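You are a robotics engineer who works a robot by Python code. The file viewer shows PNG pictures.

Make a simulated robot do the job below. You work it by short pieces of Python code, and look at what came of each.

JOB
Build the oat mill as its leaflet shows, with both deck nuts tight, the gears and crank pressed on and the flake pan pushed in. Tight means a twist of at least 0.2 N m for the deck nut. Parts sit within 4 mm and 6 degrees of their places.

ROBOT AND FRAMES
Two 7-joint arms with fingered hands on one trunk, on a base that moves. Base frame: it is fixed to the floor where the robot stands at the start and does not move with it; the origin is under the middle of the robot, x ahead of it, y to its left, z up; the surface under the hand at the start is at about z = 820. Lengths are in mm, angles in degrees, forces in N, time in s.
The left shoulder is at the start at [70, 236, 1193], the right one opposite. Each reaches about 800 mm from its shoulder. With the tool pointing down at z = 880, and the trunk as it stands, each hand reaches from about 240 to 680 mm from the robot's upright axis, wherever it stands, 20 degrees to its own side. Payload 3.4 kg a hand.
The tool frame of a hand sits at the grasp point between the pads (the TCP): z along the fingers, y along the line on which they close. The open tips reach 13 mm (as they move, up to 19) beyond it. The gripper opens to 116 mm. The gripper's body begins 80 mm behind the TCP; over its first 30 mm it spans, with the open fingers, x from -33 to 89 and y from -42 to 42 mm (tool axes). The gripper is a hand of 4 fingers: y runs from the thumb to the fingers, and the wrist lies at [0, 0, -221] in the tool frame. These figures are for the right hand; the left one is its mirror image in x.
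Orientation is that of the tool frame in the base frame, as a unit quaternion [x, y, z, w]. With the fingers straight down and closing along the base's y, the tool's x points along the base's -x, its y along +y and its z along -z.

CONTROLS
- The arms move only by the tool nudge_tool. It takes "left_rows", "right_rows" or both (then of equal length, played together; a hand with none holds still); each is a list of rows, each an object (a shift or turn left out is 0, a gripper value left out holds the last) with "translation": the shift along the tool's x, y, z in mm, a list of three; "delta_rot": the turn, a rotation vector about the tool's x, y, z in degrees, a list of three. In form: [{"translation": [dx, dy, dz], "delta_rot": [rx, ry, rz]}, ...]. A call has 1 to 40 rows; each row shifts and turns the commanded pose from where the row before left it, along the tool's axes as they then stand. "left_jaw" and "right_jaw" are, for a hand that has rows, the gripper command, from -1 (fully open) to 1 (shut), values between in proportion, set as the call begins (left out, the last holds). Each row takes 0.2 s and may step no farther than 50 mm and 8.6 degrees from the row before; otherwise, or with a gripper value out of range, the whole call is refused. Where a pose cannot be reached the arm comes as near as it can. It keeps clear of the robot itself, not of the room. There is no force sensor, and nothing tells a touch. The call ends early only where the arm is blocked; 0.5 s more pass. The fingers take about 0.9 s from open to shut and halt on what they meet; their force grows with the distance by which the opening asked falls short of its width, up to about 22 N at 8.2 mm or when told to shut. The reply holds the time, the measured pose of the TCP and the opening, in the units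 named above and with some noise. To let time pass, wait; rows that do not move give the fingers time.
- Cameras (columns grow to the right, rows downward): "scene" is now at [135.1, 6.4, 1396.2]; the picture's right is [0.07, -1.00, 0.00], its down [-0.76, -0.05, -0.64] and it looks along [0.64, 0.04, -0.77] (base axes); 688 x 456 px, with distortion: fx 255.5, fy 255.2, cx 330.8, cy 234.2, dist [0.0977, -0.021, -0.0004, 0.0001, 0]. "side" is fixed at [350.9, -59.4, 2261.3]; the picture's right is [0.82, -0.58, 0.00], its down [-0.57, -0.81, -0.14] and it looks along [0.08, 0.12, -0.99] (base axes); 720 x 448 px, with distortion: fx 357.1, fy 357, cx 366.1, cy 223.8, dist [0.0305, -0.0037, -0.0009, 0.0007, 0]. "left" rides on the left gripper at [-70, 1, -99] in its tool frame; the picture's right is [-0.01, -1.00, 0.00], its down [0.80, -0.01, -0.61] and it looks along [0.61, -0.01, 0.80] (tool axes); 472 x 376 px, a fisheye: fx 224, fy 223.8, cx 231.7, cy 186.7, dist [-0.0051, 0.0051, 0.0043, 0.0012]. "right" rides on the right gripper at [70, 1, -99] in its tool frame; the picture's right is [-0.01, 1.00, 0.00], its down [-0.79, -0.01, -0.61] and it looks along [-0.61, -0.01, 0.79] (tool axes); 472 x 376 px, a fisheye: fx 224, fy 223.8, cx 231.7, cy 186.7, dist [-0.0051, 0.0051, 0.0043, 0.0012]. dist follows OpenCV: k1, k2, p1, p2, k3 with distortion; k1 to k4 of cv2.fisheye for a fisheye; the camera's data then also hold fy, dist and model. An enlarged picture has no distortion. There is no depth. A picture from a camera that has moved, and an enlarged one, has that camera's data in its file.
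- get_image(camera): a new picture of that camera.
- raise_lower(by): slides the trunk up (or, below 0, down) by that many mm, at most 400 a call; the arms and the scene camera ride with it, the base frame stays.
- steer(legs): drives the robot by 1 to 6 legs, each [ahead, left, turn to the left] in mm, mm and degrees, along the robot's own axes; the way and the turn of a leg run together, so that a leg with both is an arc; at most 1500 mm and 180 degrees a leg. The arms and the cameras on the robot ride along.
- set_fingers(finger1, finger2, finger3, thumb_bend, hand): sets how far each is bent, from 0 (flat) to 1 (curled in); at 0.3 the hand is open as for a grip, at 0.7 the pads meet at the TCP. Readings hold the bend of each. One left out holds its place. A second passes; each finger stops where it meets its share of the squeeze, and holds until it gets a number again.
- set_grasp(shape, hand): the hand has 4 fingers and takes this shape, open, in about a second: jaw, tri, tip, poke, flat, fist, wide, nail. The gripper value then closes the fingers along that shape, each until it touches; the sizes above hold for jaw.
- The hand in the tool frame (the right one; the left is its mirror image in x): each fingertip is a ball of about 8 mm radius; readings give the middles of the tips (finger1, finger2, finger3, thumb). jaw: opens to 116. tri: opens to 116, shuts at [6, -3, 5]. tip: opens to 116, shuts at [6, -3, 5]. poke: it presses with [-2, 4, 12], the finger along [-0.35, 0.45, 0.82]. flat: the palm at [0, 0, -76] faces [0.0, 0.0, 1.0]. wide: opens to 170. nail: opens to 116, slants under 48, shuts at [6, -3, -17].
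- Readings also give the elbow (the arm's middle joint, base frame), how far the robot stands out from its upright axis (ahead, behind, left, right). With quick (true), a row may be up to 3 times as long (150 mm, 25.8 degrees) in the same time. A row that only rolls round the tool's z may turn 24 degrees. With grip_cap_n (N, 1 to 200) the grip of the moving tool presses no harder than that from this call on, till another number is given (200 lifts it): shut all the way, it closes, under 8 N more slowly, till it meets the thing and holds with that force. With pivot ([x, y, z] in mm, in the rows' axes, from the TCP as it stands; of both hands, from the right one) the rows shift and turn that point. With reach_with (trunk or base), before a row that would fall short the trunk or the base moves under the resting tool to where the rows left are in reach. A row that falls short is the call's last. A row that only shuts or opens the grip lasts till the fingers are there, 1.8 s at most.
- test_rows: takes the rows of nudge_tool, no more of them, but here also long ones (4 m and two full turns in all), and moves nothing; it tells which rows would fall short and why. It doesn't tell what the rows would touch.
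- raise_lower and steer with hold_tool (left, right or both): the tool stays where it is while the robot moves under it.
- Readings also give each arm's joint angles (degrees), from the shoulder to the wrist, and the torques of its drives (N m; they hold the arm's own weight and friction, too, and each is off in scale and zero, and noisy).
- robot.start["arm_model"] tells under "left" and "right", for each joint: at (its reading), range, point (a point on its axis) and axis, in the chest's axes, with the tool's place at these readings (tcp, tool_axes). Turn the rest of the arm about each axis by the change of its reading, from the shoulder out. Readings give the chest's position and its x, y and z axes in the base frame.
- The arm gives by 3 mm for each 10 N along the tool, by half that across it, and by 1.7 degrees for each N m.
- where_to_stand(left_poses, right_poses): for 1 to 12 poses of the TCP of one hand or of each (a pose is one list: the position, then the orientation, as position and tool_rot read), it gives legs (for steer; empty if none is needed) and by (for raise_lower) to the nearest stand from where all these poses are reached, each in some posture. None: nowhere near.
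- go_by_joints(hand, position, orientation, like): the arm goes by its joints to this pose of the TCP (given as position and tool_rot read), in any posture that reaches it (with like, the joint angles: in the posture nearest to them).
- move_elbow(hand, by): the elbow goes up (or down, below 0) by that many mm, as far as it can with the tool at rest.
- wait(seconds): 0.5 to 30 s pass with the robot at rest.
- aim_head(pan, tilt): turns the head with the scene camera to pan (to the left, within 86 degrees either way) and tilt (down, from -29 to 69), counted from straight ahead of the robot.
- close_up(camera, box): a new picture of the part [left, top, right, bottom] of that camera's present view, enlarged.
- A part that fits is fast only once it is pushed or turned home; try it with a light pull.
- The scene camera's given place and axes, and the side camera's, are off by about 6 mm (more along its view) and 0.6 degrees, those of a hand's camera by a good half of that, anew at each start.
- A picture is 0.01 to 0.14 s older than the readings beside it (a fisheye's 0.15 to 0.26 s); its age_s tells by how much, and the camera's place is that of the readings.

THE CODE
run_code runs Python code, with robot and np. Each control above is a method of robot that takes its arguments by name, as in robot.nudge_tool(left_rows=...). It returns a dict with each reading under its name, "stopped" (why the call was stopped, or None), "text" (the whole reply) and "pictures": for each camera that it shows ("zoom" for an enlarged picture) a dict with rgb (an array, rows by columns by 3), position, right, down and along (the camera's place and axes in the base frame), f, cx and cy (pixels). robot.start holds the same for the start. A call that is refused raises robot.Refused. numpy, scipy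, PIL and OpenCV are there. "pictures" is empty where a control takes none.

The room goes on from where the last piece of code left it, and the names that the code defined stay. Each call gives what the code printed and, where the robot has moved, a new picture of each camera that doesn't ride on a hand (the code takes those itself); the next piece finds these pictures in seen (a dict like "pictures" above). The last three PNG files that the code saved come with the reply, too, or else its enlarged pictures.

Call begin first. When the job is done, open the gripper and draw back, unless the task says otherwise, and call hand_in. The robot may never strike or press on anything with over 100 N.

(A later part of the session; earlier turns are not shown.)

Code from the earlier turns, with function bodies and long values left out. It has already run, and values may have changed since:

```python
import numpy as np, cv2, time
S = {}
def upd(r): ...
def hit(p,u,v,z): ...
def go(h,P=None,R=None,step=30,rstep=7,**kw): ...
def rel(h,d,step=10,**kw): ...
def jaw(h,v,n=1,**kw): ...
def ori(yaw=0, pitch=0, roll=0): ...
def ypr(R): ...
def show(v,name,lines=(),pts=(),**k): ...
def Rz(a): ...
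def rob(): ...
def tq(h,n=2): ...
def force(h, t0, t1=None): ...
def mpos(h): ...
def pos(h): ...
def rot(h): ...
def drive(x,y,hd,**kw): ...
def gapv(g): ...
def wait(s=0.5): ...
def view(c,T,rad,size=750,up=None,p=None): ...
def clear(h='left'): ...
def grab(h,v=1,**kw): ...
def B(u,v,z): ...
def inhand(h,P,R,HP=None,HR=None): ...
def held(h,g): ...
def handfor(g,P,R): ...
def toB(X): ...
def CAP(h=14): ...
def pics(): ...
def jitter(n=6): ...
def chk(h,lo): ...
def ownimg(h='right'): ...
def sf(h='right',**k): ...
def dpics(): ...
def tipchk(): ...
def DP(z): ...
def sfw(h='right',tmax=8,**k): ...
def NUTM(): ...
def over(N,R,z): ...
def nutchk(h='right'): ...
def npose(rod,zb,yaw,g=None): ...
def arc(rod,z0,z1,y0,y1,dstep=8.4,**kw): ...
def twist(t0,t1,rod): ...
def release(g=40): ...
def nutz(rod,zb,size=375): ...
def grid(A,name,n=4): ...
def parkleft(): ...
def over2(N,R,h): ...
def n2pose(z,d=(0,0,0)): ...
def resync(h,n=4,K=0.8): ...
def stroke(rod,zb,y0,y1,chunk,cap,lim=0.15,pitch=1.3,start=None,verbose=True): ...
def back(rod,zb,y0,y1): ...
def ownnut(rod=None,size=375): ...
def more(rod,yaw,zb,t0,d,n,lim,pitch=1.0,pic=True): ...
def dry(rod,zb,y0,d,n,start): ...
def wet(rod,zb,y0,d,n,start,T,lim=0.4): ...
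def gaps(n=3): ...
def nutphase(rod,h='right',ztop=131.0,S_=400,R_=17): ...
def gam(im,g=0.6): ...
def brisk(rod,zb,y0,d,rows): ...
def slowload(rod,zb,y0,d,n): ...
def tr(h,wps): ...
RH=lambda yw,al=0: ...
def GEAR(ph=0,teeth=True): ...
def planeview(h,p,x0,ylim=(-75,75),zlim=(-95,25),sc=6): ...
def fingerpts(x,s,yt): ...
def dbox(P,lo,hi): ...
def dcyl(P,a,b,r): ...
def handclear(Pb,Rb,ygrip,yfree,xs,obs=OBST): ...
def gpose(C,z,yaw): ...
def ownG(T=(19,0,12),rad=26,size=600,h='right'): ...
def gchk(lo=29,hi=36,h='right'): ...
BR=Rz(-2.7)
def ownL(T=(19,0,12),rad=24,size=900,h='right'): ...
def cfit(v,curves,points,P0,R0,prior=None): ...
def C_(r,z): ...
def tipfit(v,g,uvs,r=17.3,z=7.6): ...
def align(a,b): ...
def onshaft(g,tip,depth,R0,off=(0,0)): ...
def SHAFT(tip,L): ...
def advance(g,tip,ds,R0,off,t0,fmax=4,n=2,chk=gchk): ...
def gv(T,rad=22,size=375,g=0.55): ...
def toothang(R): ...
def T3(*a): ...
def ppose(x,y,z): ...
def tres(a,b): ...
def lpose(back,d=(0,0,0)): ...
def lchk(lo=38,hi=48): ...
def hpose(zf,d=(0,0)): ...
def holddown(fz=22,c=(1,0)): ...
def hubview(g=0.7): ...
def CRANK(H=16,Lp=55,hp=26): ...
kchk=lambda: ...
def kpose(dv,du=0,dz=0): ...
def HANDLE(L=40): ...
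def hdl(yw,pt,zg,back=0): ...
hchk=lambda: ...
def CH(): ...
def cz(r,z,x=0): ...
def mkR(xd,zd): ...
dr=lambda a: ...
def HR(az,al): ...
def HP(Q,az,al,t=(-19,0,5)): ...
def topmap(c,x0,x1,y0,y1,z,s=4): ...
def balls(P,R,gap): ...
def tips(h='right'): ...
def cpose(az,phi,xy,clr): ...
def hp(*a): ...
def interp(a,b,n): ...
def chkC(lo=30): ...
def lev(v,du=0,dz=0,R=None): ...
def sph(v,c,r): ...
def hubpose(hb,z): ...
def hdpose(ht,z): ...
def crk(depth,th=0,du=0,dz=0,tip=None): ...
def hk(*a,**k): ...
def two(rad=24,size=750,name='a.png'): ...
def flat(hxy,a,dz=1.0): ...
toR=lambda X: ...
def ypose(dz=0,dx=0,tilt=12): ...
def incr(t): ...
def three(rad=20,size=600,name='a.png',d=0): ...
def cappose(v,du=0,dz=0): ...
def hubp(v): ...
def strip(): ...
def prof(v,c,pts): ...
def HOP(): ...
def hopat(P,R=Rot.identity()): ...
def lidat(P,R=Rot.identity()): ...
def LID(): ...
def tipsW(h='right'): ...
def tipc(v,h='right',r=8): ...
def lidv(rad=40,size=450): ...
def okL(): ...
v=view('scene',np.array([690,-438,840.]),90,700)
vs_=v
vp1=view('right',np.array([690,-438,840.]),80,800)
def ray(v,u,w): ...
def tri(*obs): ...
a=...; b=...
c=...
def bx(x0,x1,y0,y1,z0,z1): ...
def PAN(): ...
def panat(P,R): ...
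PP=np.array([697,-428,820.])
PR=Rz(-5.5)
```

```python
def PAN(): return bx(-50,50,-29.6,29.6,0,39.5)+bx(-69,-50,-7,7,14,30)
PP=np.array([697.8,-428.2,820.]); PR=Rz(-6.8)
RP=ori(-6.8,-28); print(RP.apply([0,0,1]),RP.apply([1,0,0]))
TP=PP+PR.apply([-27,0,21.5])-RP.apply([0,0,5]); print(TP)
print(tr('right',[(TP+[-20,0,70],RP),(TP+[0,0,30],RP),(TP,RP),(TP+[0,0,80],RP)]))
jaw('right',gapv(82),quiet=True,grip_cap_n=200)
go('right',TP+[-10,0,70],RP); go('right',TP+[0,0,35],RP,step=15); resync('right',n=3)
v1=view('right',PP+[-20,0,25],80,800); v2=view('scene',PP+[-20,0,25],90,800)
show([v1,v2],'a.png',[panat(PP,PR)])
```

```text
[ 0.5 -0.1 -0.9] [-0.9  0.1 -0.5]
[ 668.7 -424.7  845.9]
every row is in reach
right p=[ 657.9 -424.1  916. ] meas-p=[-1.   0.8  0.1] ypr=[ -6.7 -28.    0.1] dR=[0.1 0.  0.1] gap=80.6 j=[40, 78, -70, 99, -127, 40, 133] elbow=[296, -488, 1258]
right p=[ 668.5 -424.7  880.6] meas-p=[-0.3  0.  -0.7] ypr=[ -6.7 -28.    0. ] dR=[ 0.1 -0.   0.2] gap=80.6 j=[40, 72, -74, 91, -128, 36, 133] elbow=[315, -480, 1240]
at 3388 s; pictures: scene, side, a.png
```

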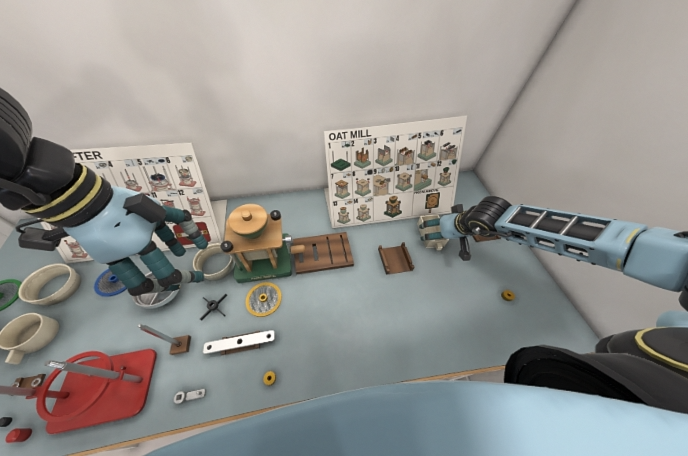

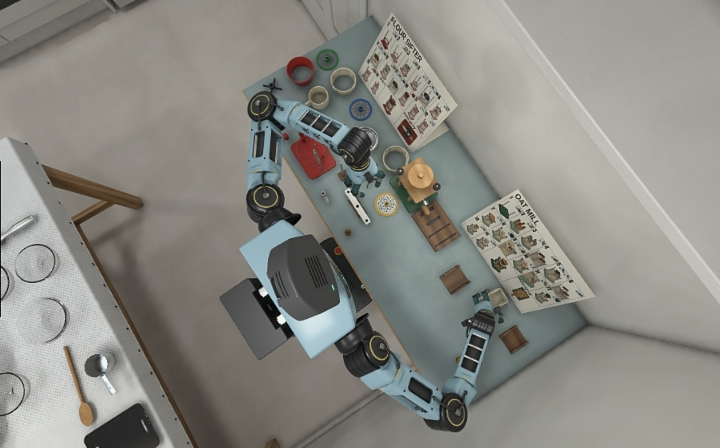

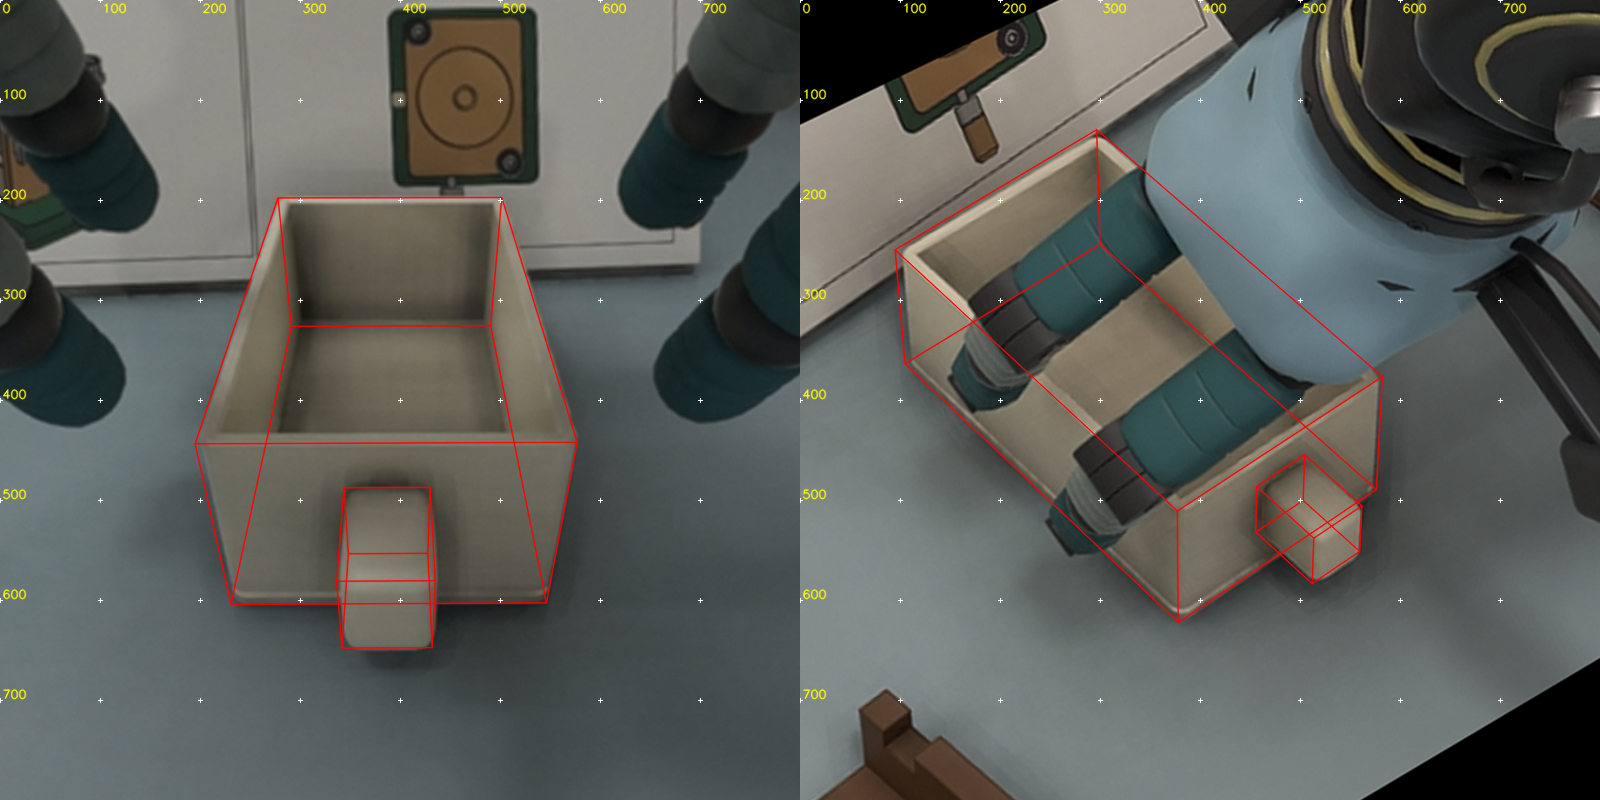

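```python
TP=PP+PR.apply([-25.8,0,21.8])-RP.apply([0,0,5])
go('right',TP+[0,0,10],RP,step=12,quiet=True); go('right',TP,RP,step=5,quiet=True); t0=resync('right',n=3)
print([ (PR.inv().apply(t-PP)).round(1) for t in tipsW()])
jaw('right',gapv(66),touch=True,quiet=True)
grab('right',grip_cap_n=18)
gP=inhand('right',PP,PR); print(gP[0])
v0=view('right',PP+[-20,0,25],70,600); show(v0,'a.png',[panat(PP,PR),tipc(v0)])
rel('right',[0,0,8],touch=True,quiet=True); wait(0.5)
P,R=held('right',gP); v1=view('right',P+[-20,0,25],70,600)
P0=pos('right').copy(); go('right',P0+[-30,0,0],RP,step=15,quiet=True); wait(4)
P2,R2=held('right',gP); v2=view('right',P2+[-20,0,25],70,600)
show(v1,'b.png',[panat(P,R)]); show(v2,'c.png',[panat(P2,R2)]); print(S['right_finger_gap'],S['right_fingertips'])
```

```text
[array([-42.6,  49.4,  13.8]), array([-8.7, 49.4, 30.8]), array([ -9.2, -48.6,  31.4]), array([-43. , -48.1,  14. ])]
gap 52.4 [[18.9, 35.3, 5.6], [-18.7, 35.2, 5.0], [-19.4, -34.9, 4.6], [19.5, -34.2, 3.8]] meas-p [ 0.1  0.1 -0.2]
[-12.3  -0.8  36.3]
52.4 [[18.9, 35.3, 5.6], [-18.7, 35.2, 5.0], [-19.4, -34.9, 4.6], [19.5, -34.2, 3.8]]
at 3401 s; pictures: scene, side, a.png, b.png, c.png
```

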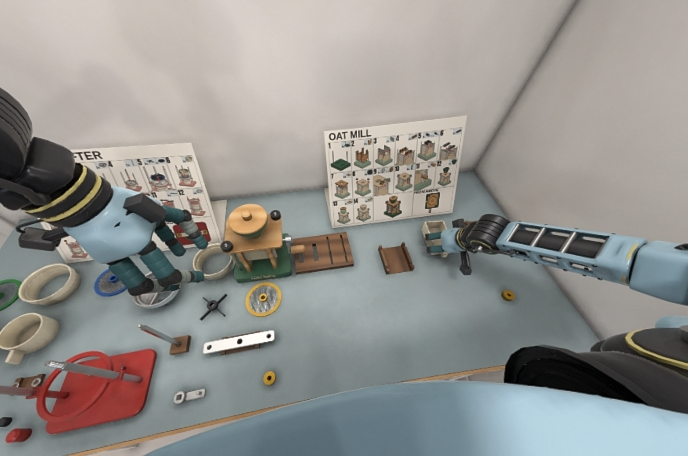

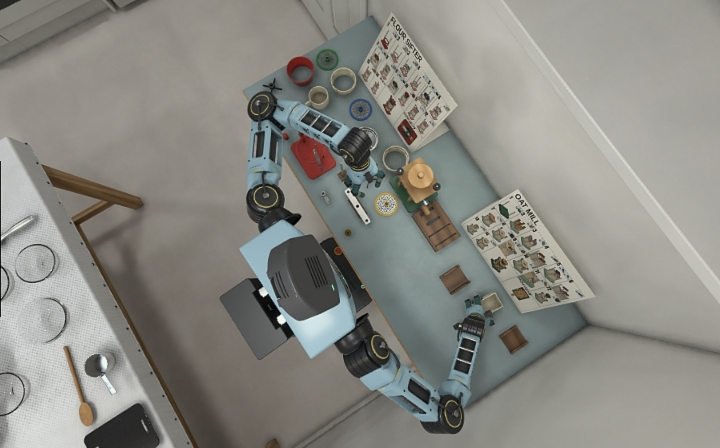

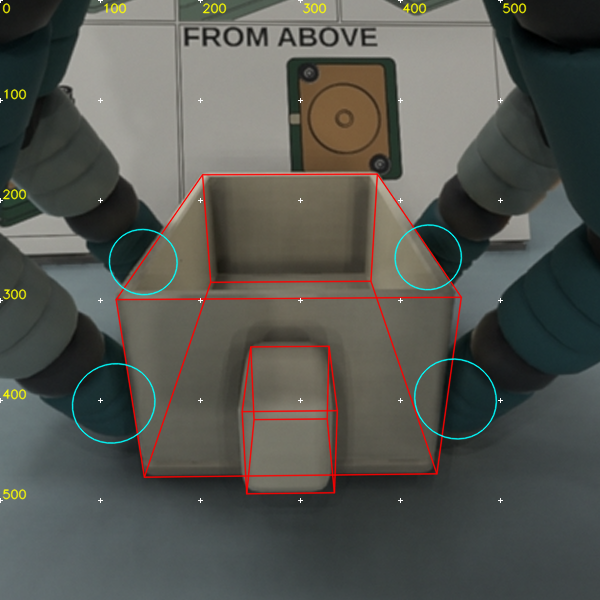

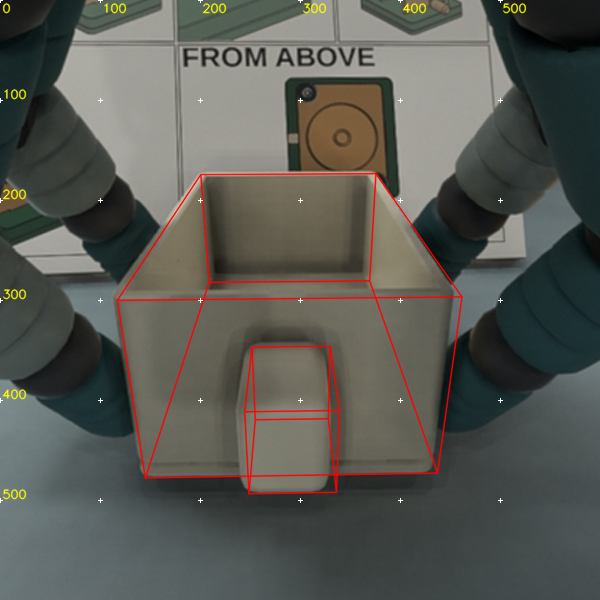

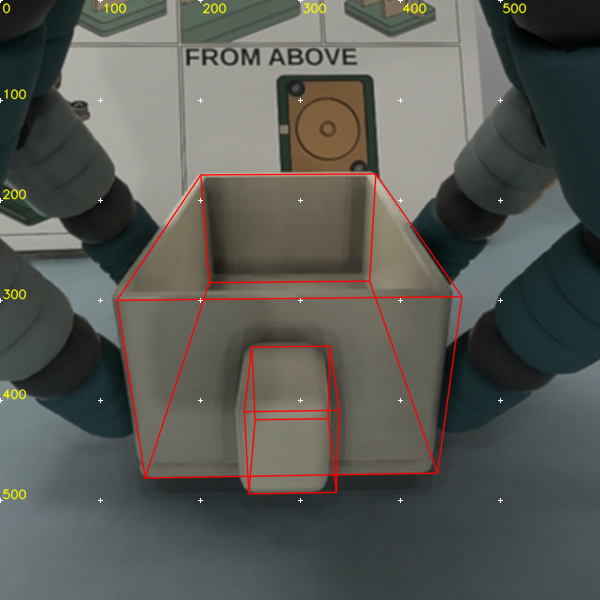

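```python
gP=(gP[0]+np.array([0,-0.8,0]),gP[1])
RP2=handfor(gP,B(0,0,0),BR)[1]; print(ypr(RP2))
go('right',np.array([600,-420,895.]),RP,step=15,quiet=True)
go('right',np.array([570,-330,895.]),RP2,step=15)
print(S['right_finger_gap'])
drive(140,200,0)
print(rob(),S['right_finger_gap']); 
try: print(clear('left'))
except Exception as e: print(e)
W=[handfor(gP,B(u,0,z),BR) for u,z in [(-150,20),(-130,5),(-55,3)]]
print(W[0][0]); print(tr('right',[(np.array([W[0][0][0],pos('right')[1],895]),RP2)]+W))
```

```text
[ -2.7 -28.    0. ]
right p=[ 570.2 -330.1  895.8] meas-p=[ 0.3 -0.3  1.5] ypr=[ -2.6 -27.9  -0.1] dR=[-0.1  0.1  0.1] gap=52.4 j=[28, 82, -72, 121, -154, 44, 160] elbow=[278, -493, 1262]
52.4
robot [143.  199.7  -0. ] None out [435.0, 263.0, 536.0, 568.0]
right p=[ 543.3 -136.5  897.3] meas-p=[0. 0. 0.] ypr=[ -2.4 -27.9  -0.2] dR=[0. 0. 0.] gap=52.4 j=[28, 82, -72, 121, -154, 44, 159] elbow=[250, -299, 1266]
left p=[ 487.1  355.2 1178.5] meas-p=[0. 0. 0.] ypr=[89.3 15.1  0.6] dR=[0. 0. 0.] gap=39.4 j=[71, 61, -53, 132, -78, 97, 70] elbow=[361, 666, 1285]
[143.  199.7  -0. ] 52.4
[204, 204, 66]
[534.6 120.  896.3]
right hand would fall short: row 4, 5 (row 4: joint 5, 7 at its end (1 is at the shoulder); short by 54.0 mm and 1.0 degrees; another posture of the arm reaches the last pose; with reach_with the robot looks for a place from which the rows are in reach)
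at 3406 s; pictures: scene, side
```

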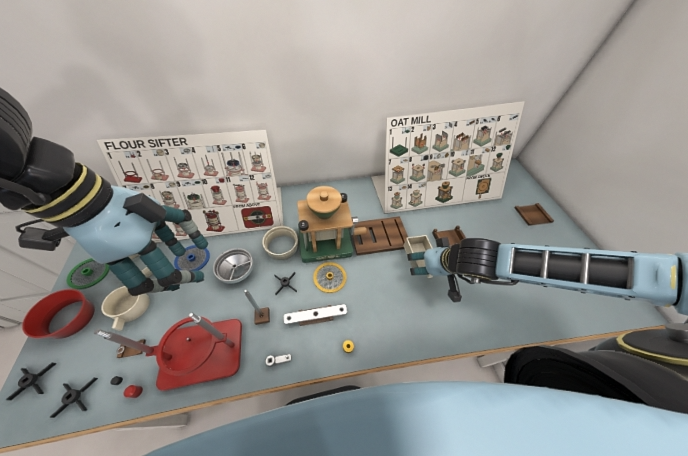

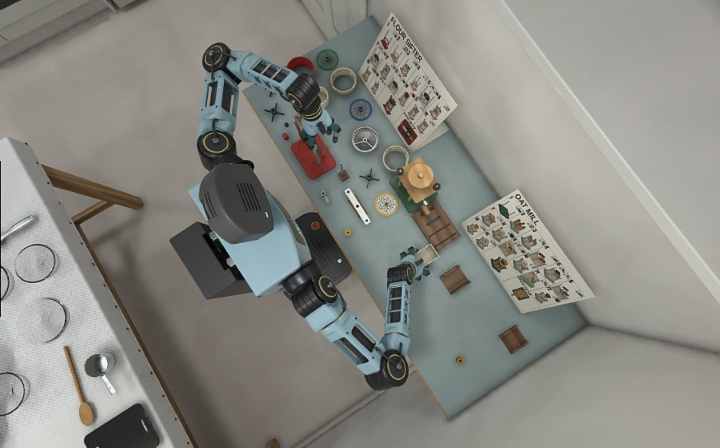

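```python
upd(robot.move_elbow(hand='right',by=-120)); print(S['right_joint angles'],S['right_elbow'],S['right_finger_gap'],mpos('right'),pos('right'))
def trW(): 
    return tr('right',[(np.array([W[0][0][0],pos('right')[1],895]),RP2)]+W)
print(trW())
print([j['range'] for j in robot.start['arm_model']['right']['joints']] if 'joints' in robot.start['arm_model']['right'] else robot.start['arm_model']['right'])
```

```text
[-25.9, 51.5, -3.6, 121.0, -152.3, 59.0, 123.7] [158.9, -245.4, 1150.9] 52.4 [ 543.7 -138.8  896. ] [ 543.3 -136.5  897.3]
right hand would fall short: row 4, 5 (row 4: joint 5, 7 at its end (1 is at the shoulder); short by 54.0 mm and 1.0 degrees; another posture of the arm reaches the last pose; with reach_with the robot looks for a place from which the rows are in reach)
{'at': [101.25, 30.75, -74.54, 82.04, -82.86, 112.1, 144.02], 'range': [[-66.0, 170.0], [-23.0, 147.0], [-147.0, 147.0], [2.0, 144.0], [-164.0, 164.0], [-115.0, 115.0], [-172.0, 172.0]], 'point': [[66.3, -169.8, 0.2], [66.3, -236.7, 0.2], [135.4, -278.7, 14.1], [309.0, -352.8, 57.0], [383.9, -297.9, 97.2], [495.9, -143.2, 175.5], [496.2, -143.2, 120.5]], 'axis': [[0.0, -1.0, -0.0005], [0.1981, 0.0005, -0.9802], [0.8424, -0.5114, 0.17], [-0.3245, -0.2296, 0.9176], [0.5427, 0.7493, 0.3795], [-0.809, 0.5878, -0.0036], [0.0049, 0.0006, -1.0]], 'slides': [False, False, False, False, False, False, False], 'tcp': [497.0, -143.1, -45.9], 'tool_axes': [[-1.0, 0.0003, -0.0049], [0.0003, 1.0, 0.0006], [0.0049, 0.0006, -1.0]]}
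at 3408 s; pictures: scene, side
```

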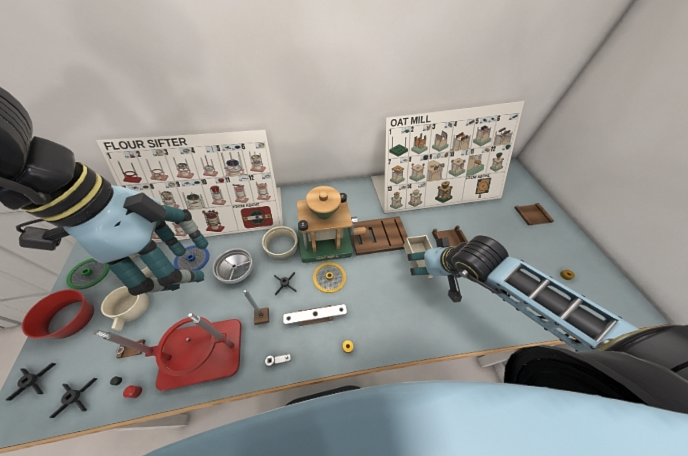

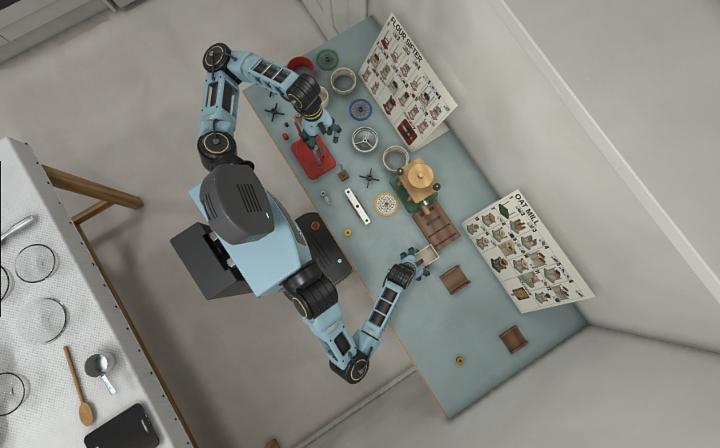

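```python
drive(20,200,0)
print(S['right_finger_gap'])
W2=[(np.array([535,pos('right')[1],895.]),RP2)]+W
print(tr('right',W2))
RQ=ori(-2.7,-45)
print(tr('right',W2+[(B(-130,0,30),RQ),(B(-60,0,22),RQ)]))
print(S['chest position'])
```

```text
robot [ 19.1 202.2   0. ] None out [433.0, 263.0, 534.0, 526.0]
right p=[ 420.7 -136.6  897.4] meas-p=[0. 0. 0.] ypr=[ -2.4 -28.1  -0.2] dR=[0. 0. 0.] gap=52.4 j=[-26, 52, -4, 121, -152, 59, 124] elbow=[41, -249, 1152]
left p=[ 361.6  353.3 1181.1] meas-p=[0. 0. 0.] ypr=[89.2 15.1  0.4] dR=[0. 0. 0.] gap=39.4 j=[71, 61, -53, 132, -78, 97, 70] elbow=[238, 667, 1283]
52.4
every row is in reach
right hand would fall short: row 7, 8 (row 7: joint 5, 7 at its end (1 is at the shoulder); short by 13.0 mm and 5.0 degrees; another posture of the arm reaches the last pose; with reach_with the robot looks for a place from which the rows are in reach)
[19.1, 202.1, 1316.7]
at 3410 s; pictures: scene, side
```

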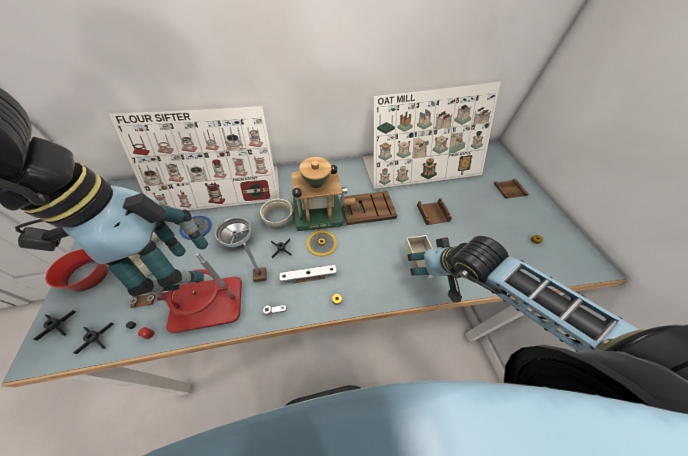

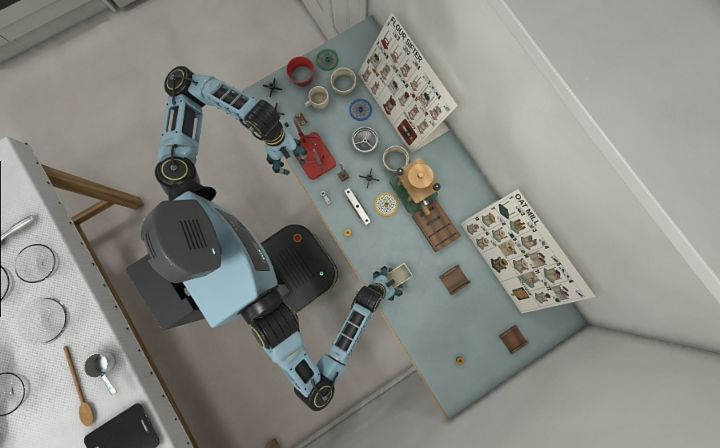

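```python
go('right',W2[0][0],RP2,step=20,quiet=True)
go('right',W[0][0],RP2,step=18); print(S['right_finger_gap'])
go('right',handfor(gP,B(-130,0,5),BR)[0],RP2,step=10); t0=resync('right',n=4)
P,R=held('right',gP); print(toB(P),ypr(rot('right')))
def MILL():
    L=bx(-52,52,31,41,0,107)+bx(-52,52,-41,-31,0,107)+bx(-70,70,-80,80,-30,0)[1:2]+bx(52.5,57.5,-25,25,0,8)
    return [np.array([B(*p) for p in l]) for l in L]
v1=view('right',B(-60,0,25),75,800); v2=view('scene',B(-70,0,25),95,800)
show([v1,v2],'a.png'); show([v1,v2],'b.png',[panat(P,R),MILL()])
```

```text
right p=[534.1 120.6 896.6] meas-p=[-0.2  0.3  0.1] ypr=[ -2.8 -27.9   0.2] dR=[0.1 0.1 0. ] gap=52.4 j=[34, 24, -62, 94, -164, 77, 152] elbow=[244, -122, 1108]
52.4
right p=[554.9 118.8 881.3] meas-p=[ 0.3 -0.2  0.1] ypr=[ -2.7 -28.    0.1] dR=[ 0. -0.  0.] gap=52.4 j=[35, 21, -62, 87, -164, 73, 150] elbow=[253, -106, 1109]
[-129.4   -0.5    5. ] [ -2.7 -28.    0.1]
at 3419 s; pictures: scene, side, a.png, b.png
```

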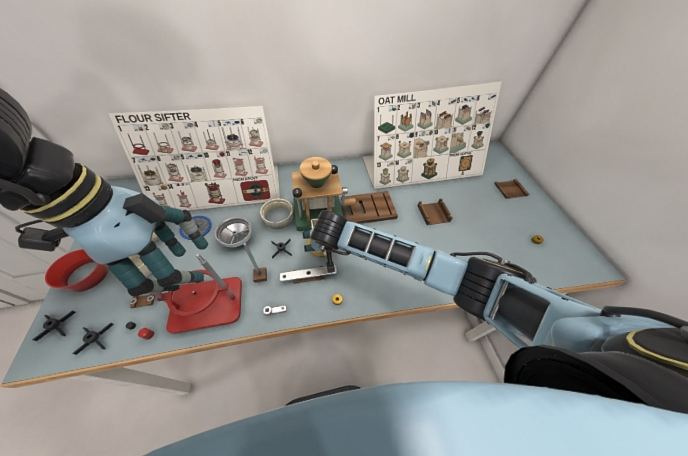

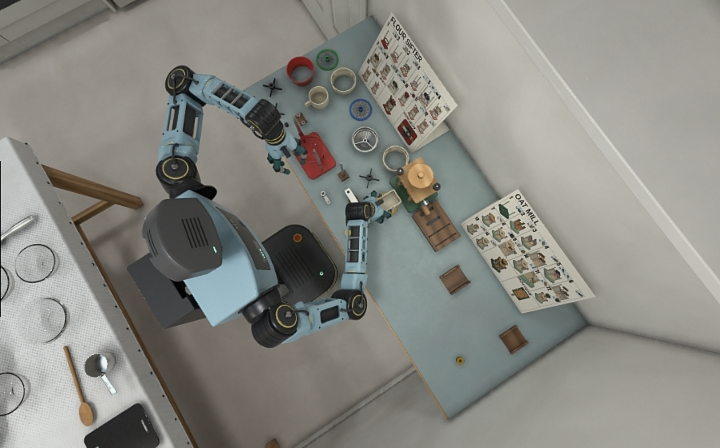

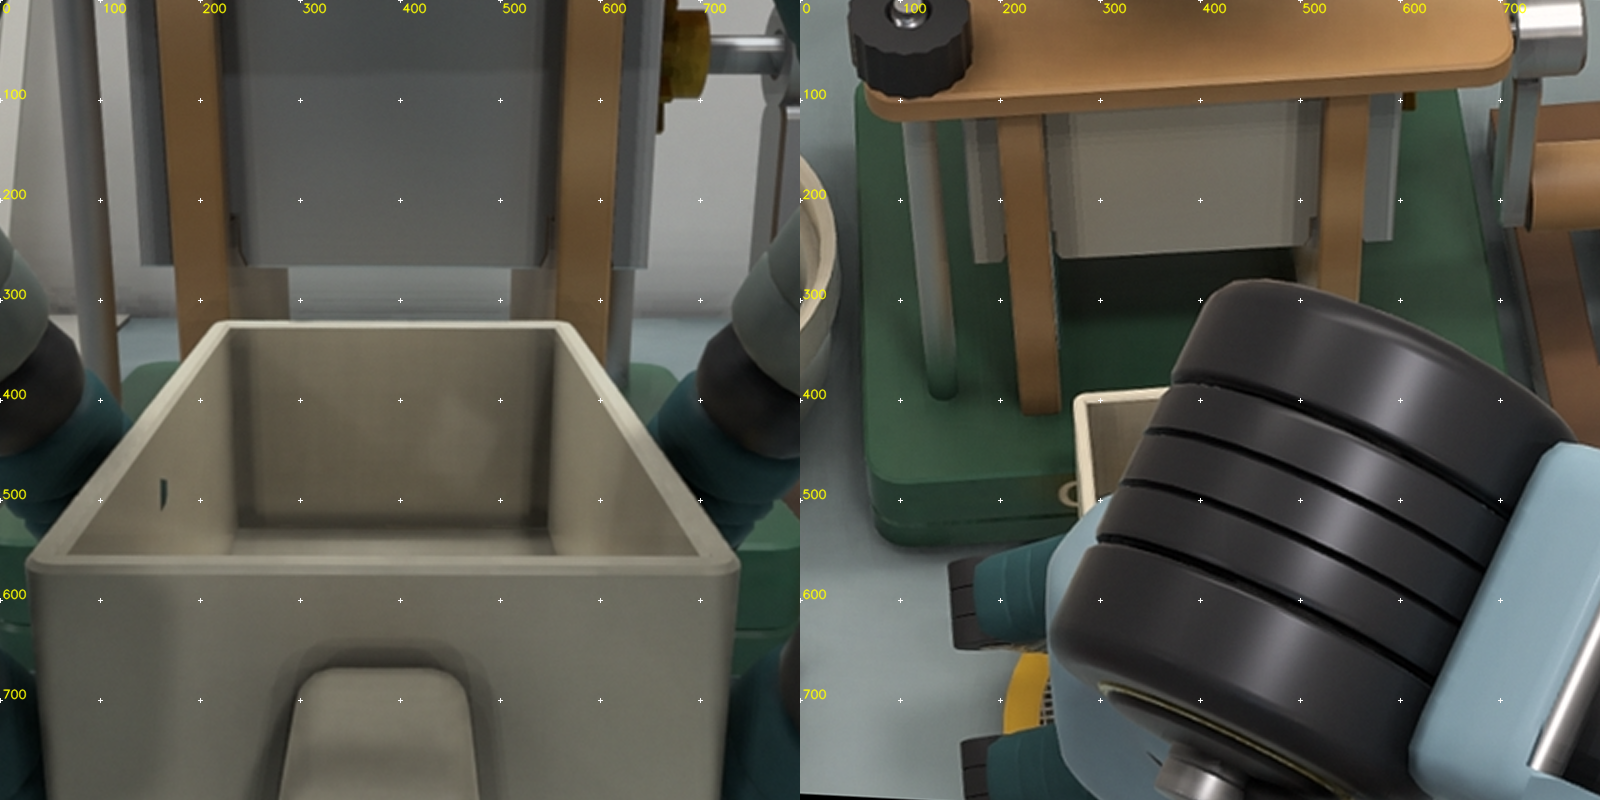

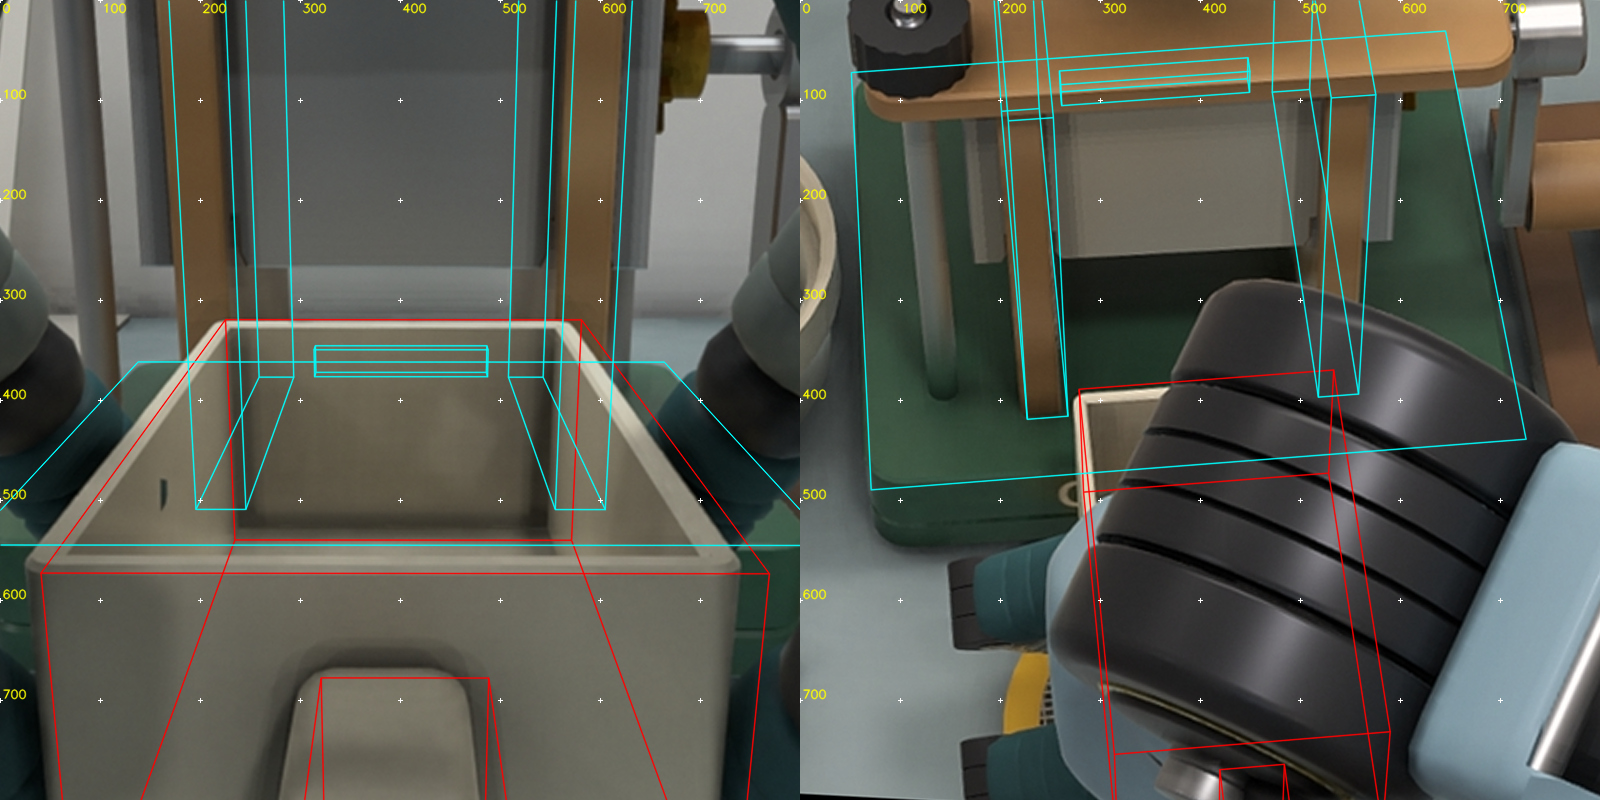

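```python
def hitu(v,a,b,u):
    c,d=ray(v,a,b); cb=toB(c); db=BR.inv().apply(d); return cb+db*(u-cb[0])/db[0]
print('sheet bottom',hitu(v1,400,266,-41).round(1),'pan top',hitu(v1,394,321,-79.4).round(1),'opening',hitu(v1,231,300,-51).round(1),hitu(v1,556,300,-51).round(1),'pan',hitu(v1,213,325,-79.4).round(1),hitu(v1,575,325,-79.4).round(1))
rel('right',BR.apply([20,0.5,-1.5]),touch=True,quiet=True); t0=resync('right',n=3)
P,R=held('right',gP); print(toB(P))
v1=view('right',B(-52,0,35),50,800); show(v1,'a.png')
```

```text
sheet bottom [-41.    0.   47.2] pan top [-79.4   1.   44.2] opening [-51.   32.3  42.3] [-51.  -29.8  42.3] pan [-79.4  31.1  43.5] [-79.4 -29.2  43.5]
[-108.7    0.6    4.2]
at 3422 s; pictures: scene, side, a.png
```

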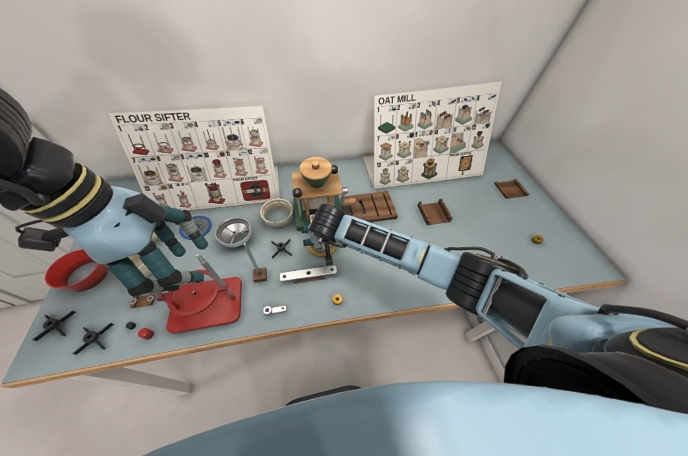

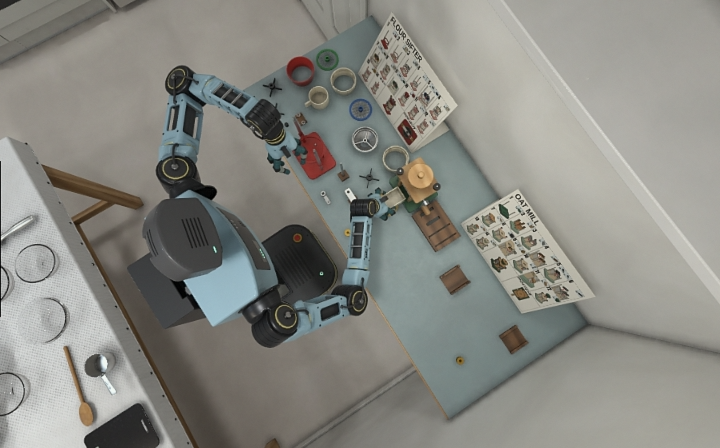

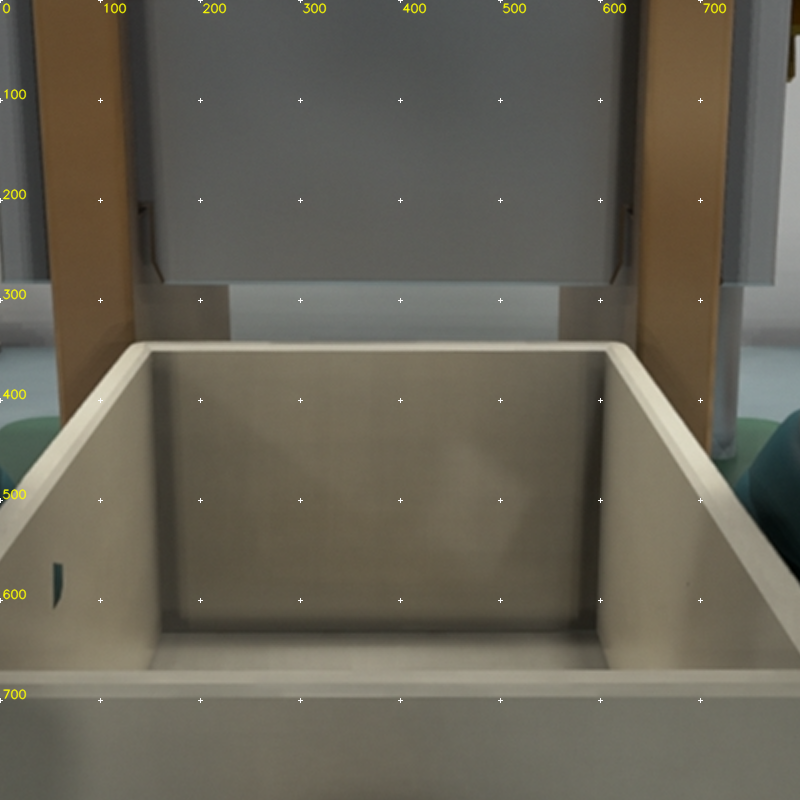

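```python
rel('right',BR.apply([2,-0.9,-1.5]),touch=True,quiet=True); t0=tq('right',2)
vs=[view('right',B(-52,0,35),50,600)]
for i in range(6):
    rel('right',BR.apply([4,0,0]),touch=True,quiet=True); F,tw=force('right',t0,tq('right',1))
    P,R=held('right',gP); print(toB(P).round(1),(mpos('right')-pos('right')).round(1),F.round(1),S['right_finger_gap'])
    if i in (1,5): vs.append(view('right',B(-52,0,35),50,600))
    if F[0]>2.5: vs.append(view('right',B(-52,0,35),50,600)); break
show(vs,'a.png')
```

```text
[-102.7   -0.3    2.7] [-0.9  0.5 -1.7] [-0.1 -0.1  0.5] 52.4
[-98.7  -0.3   2.7] [ 0.3 -0.3 -0. ] [-0.5  0.2  0.8] 52.4
[-94.7  -0.3   2.7] [ 0.5 -0.7 -0.3] [-0.4  0.1  1.1] 52.4
[-90.7  -0.3   2.7] [ 0.9 -0.6 -1.1] [-0.8  0.1  1.3] 52.4
[-86.7  -0.3   2.7] [-0.   1.1 -1.2] [-0.1  0.1  0.4] 52.4
[-82.7  -0.3   2.7] [-0.4 -0.2 -0.7] [-0.5  0.1  0.8] 52.4
at 3431 s; pictures: scene, side, a.png
```

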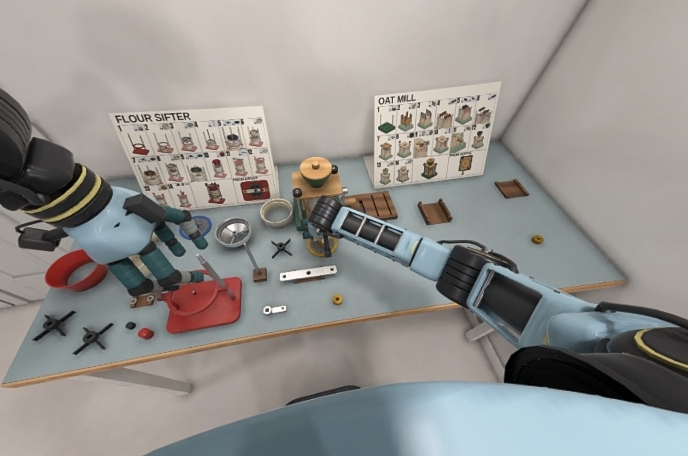

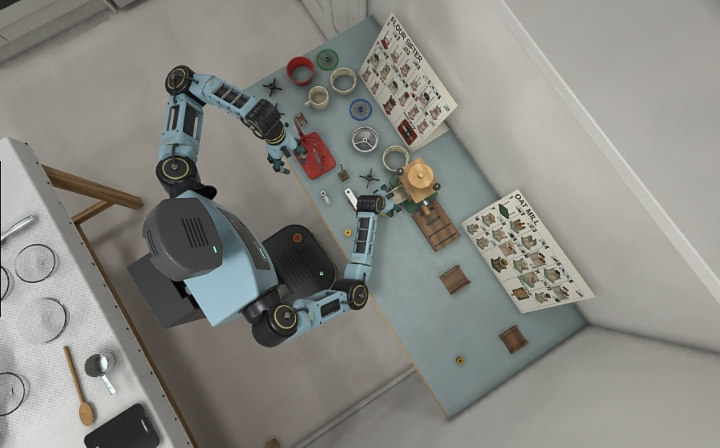

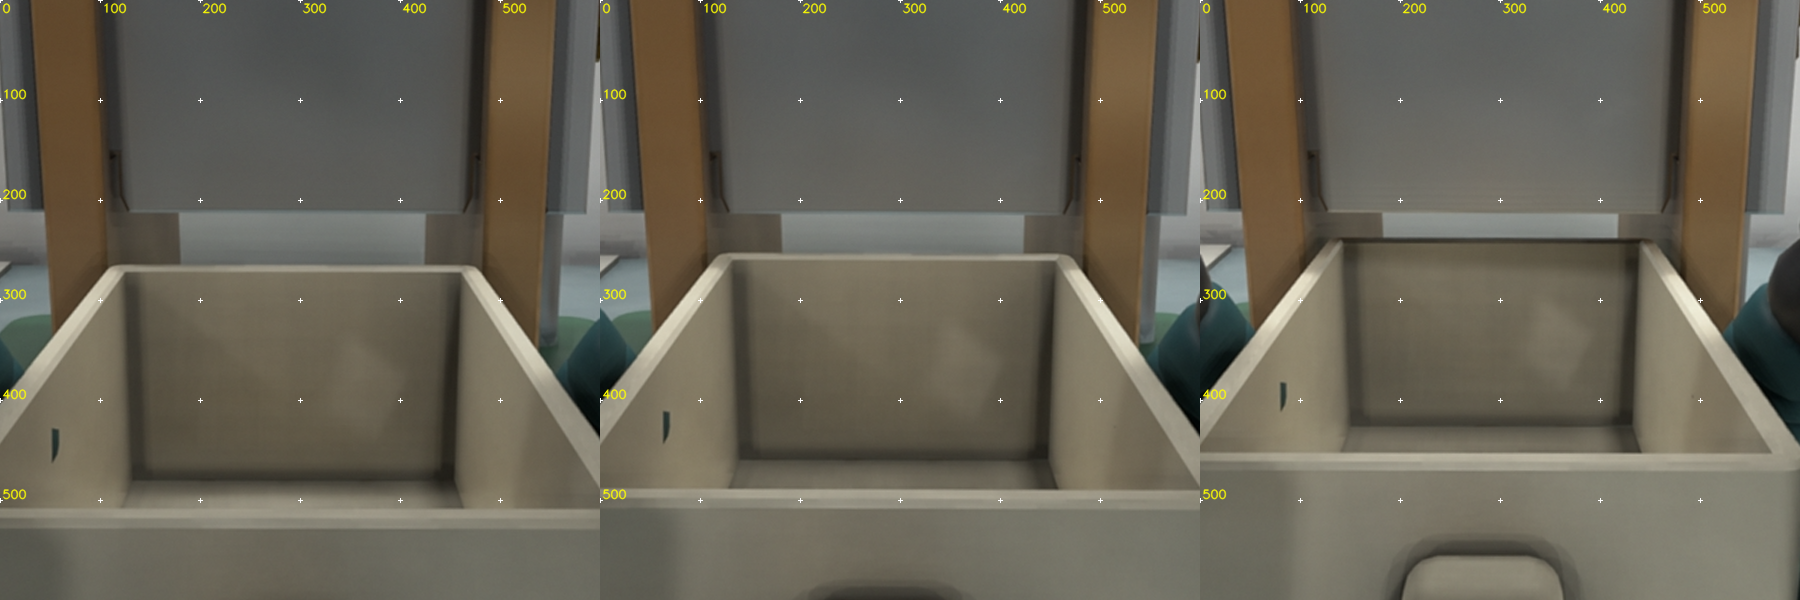

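```python
for d in (8,8,5,3,3):
    rel('right',BR.apply([d,0,0]),touch=True,quiet=True); F,tw=force('right',t0,tq('right',1))
    P,R=held('right',gP); print(toB(P).round(1),(mpos('right')-pos('right')).round(1),F.round(1),S['right_finger_gap'])
    if F[0]>2.5: break
t1=tq('right',2)
for i in range(4):
    rel('right',[0,0,-1],touch=True,quiet=True); F,tw=force('right',t1,tq('right',2))
    P,R=held('right',gP); print(toB(P).round(1),(mpos('right')-pos('right')).round(1),F.round(1),S['right_finger_gap'])
    if F[2]<-1.5: break
v1=view('right',B(-60,0,30),75,800); v4=view('side',B(-70,0,25),95,800); show([v1,v4],'a.png')
print([toB(t).round(1) for t in tipsW()])
```

```text
[-74.7  -0.3   2.7] [-0.4  0.3 -0.3] [-1.   0.1  1.6] 52.4
[-66.7  -0.3   2.7] [-0.5 -0.7 -1.7] [-0.4  0.   0.5] 52.4
[-61.7  -0.3   2.7] [ 0.6 -1.3 -1.2] [-0.5  0.   1.6] 52.4
[-58.7  -0.3   2.7] [-0.5 -0.7 -0.8] [0.1 0.1 0.2] 52.4
[-55.7  -0.3   2.7] [-0.9 -1.  -1.4] [-0.4  0.1  1.3] 52.4
[-55.7  -0.3   1.7] [-0.9 -0.9 -0.4] [-0.4  0.   0.8] 52.4
[-55.7  -0.3   0.7] [-0.9 -0.9 -0.4] [-0.8 -0.1  1.1] 52.4
[-55.7  -0.3  -0.3] [ 0.6 -0.7  0.6] [-0.7 -0.3 -1.2] 51.2
[-55.7  -0.3  -1.3] [ 0.5 -0.6  1.5] [-1.2 -0.3 -1.7] 51.2
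[array([-97.8,  35.3,  11.7]), array([-64.8,  34.5,  29.1]), array([-64.4, -32.9,  29.8]), array([-98.1, -30.7,  12.2])]
at 3444 s; pictures: scene, side, a.png
```

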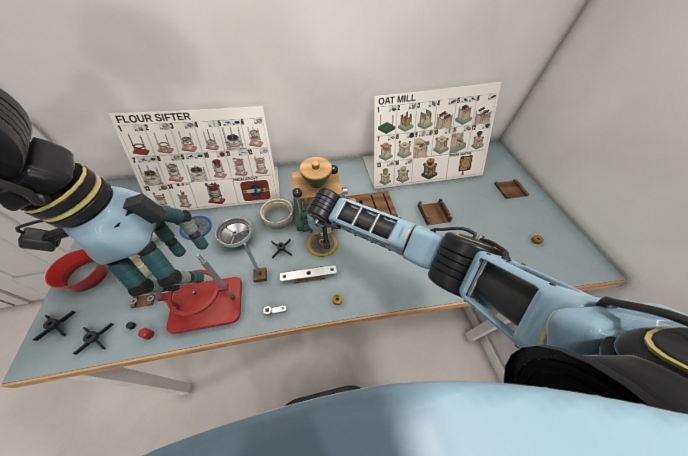

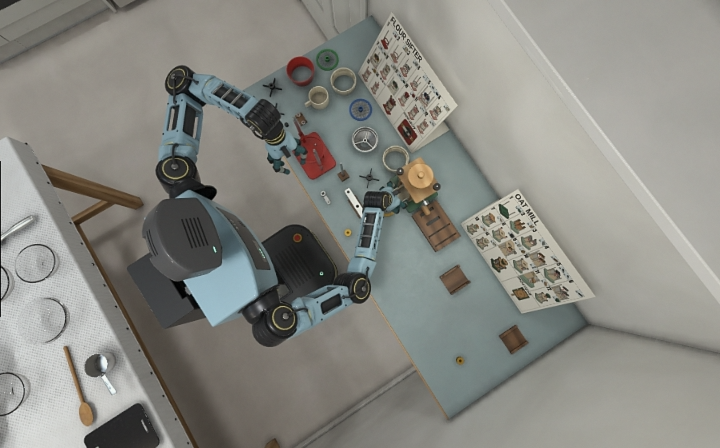

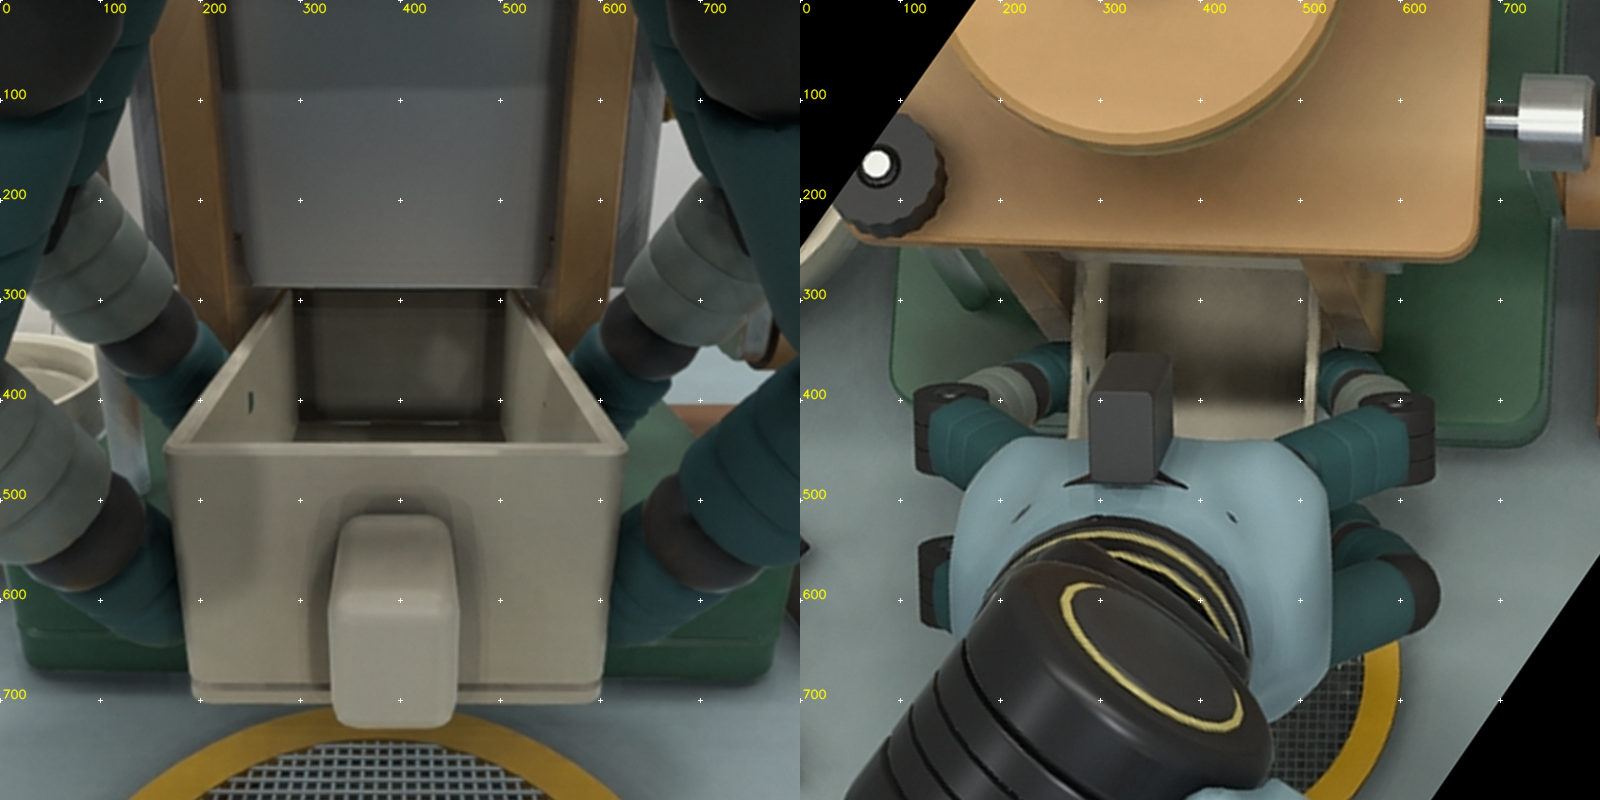

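```python
rel('right',BR.apply([3,0,1]),touch=True,quiet=True); F,tw=force('right',t1,tq('right',2)); print(F.round(1))
PPm,_=held('right',gP); print(toB(PPm))
jaw('right',gapv(72),touch=True,quiet=True); wait(1.0); print(S['right_fingertips'])
v1=view('right',B(-60,0,30),75,700)
show(v1,'a.png',[panat(B(toB(PPm)[0],1.0,0),BR)])
```

```text
[ 0.3 -0.4 -3.1]
[-52.7  -0.3  -0.3]
[[18.7, 43.9, 4.8], [-18.5, 43.8, 5.0], [-18.8, -44.5, 5.3], [18.9, -44.6, 4.9]]
at 3448 s; pictures: scene, side, a.png
```

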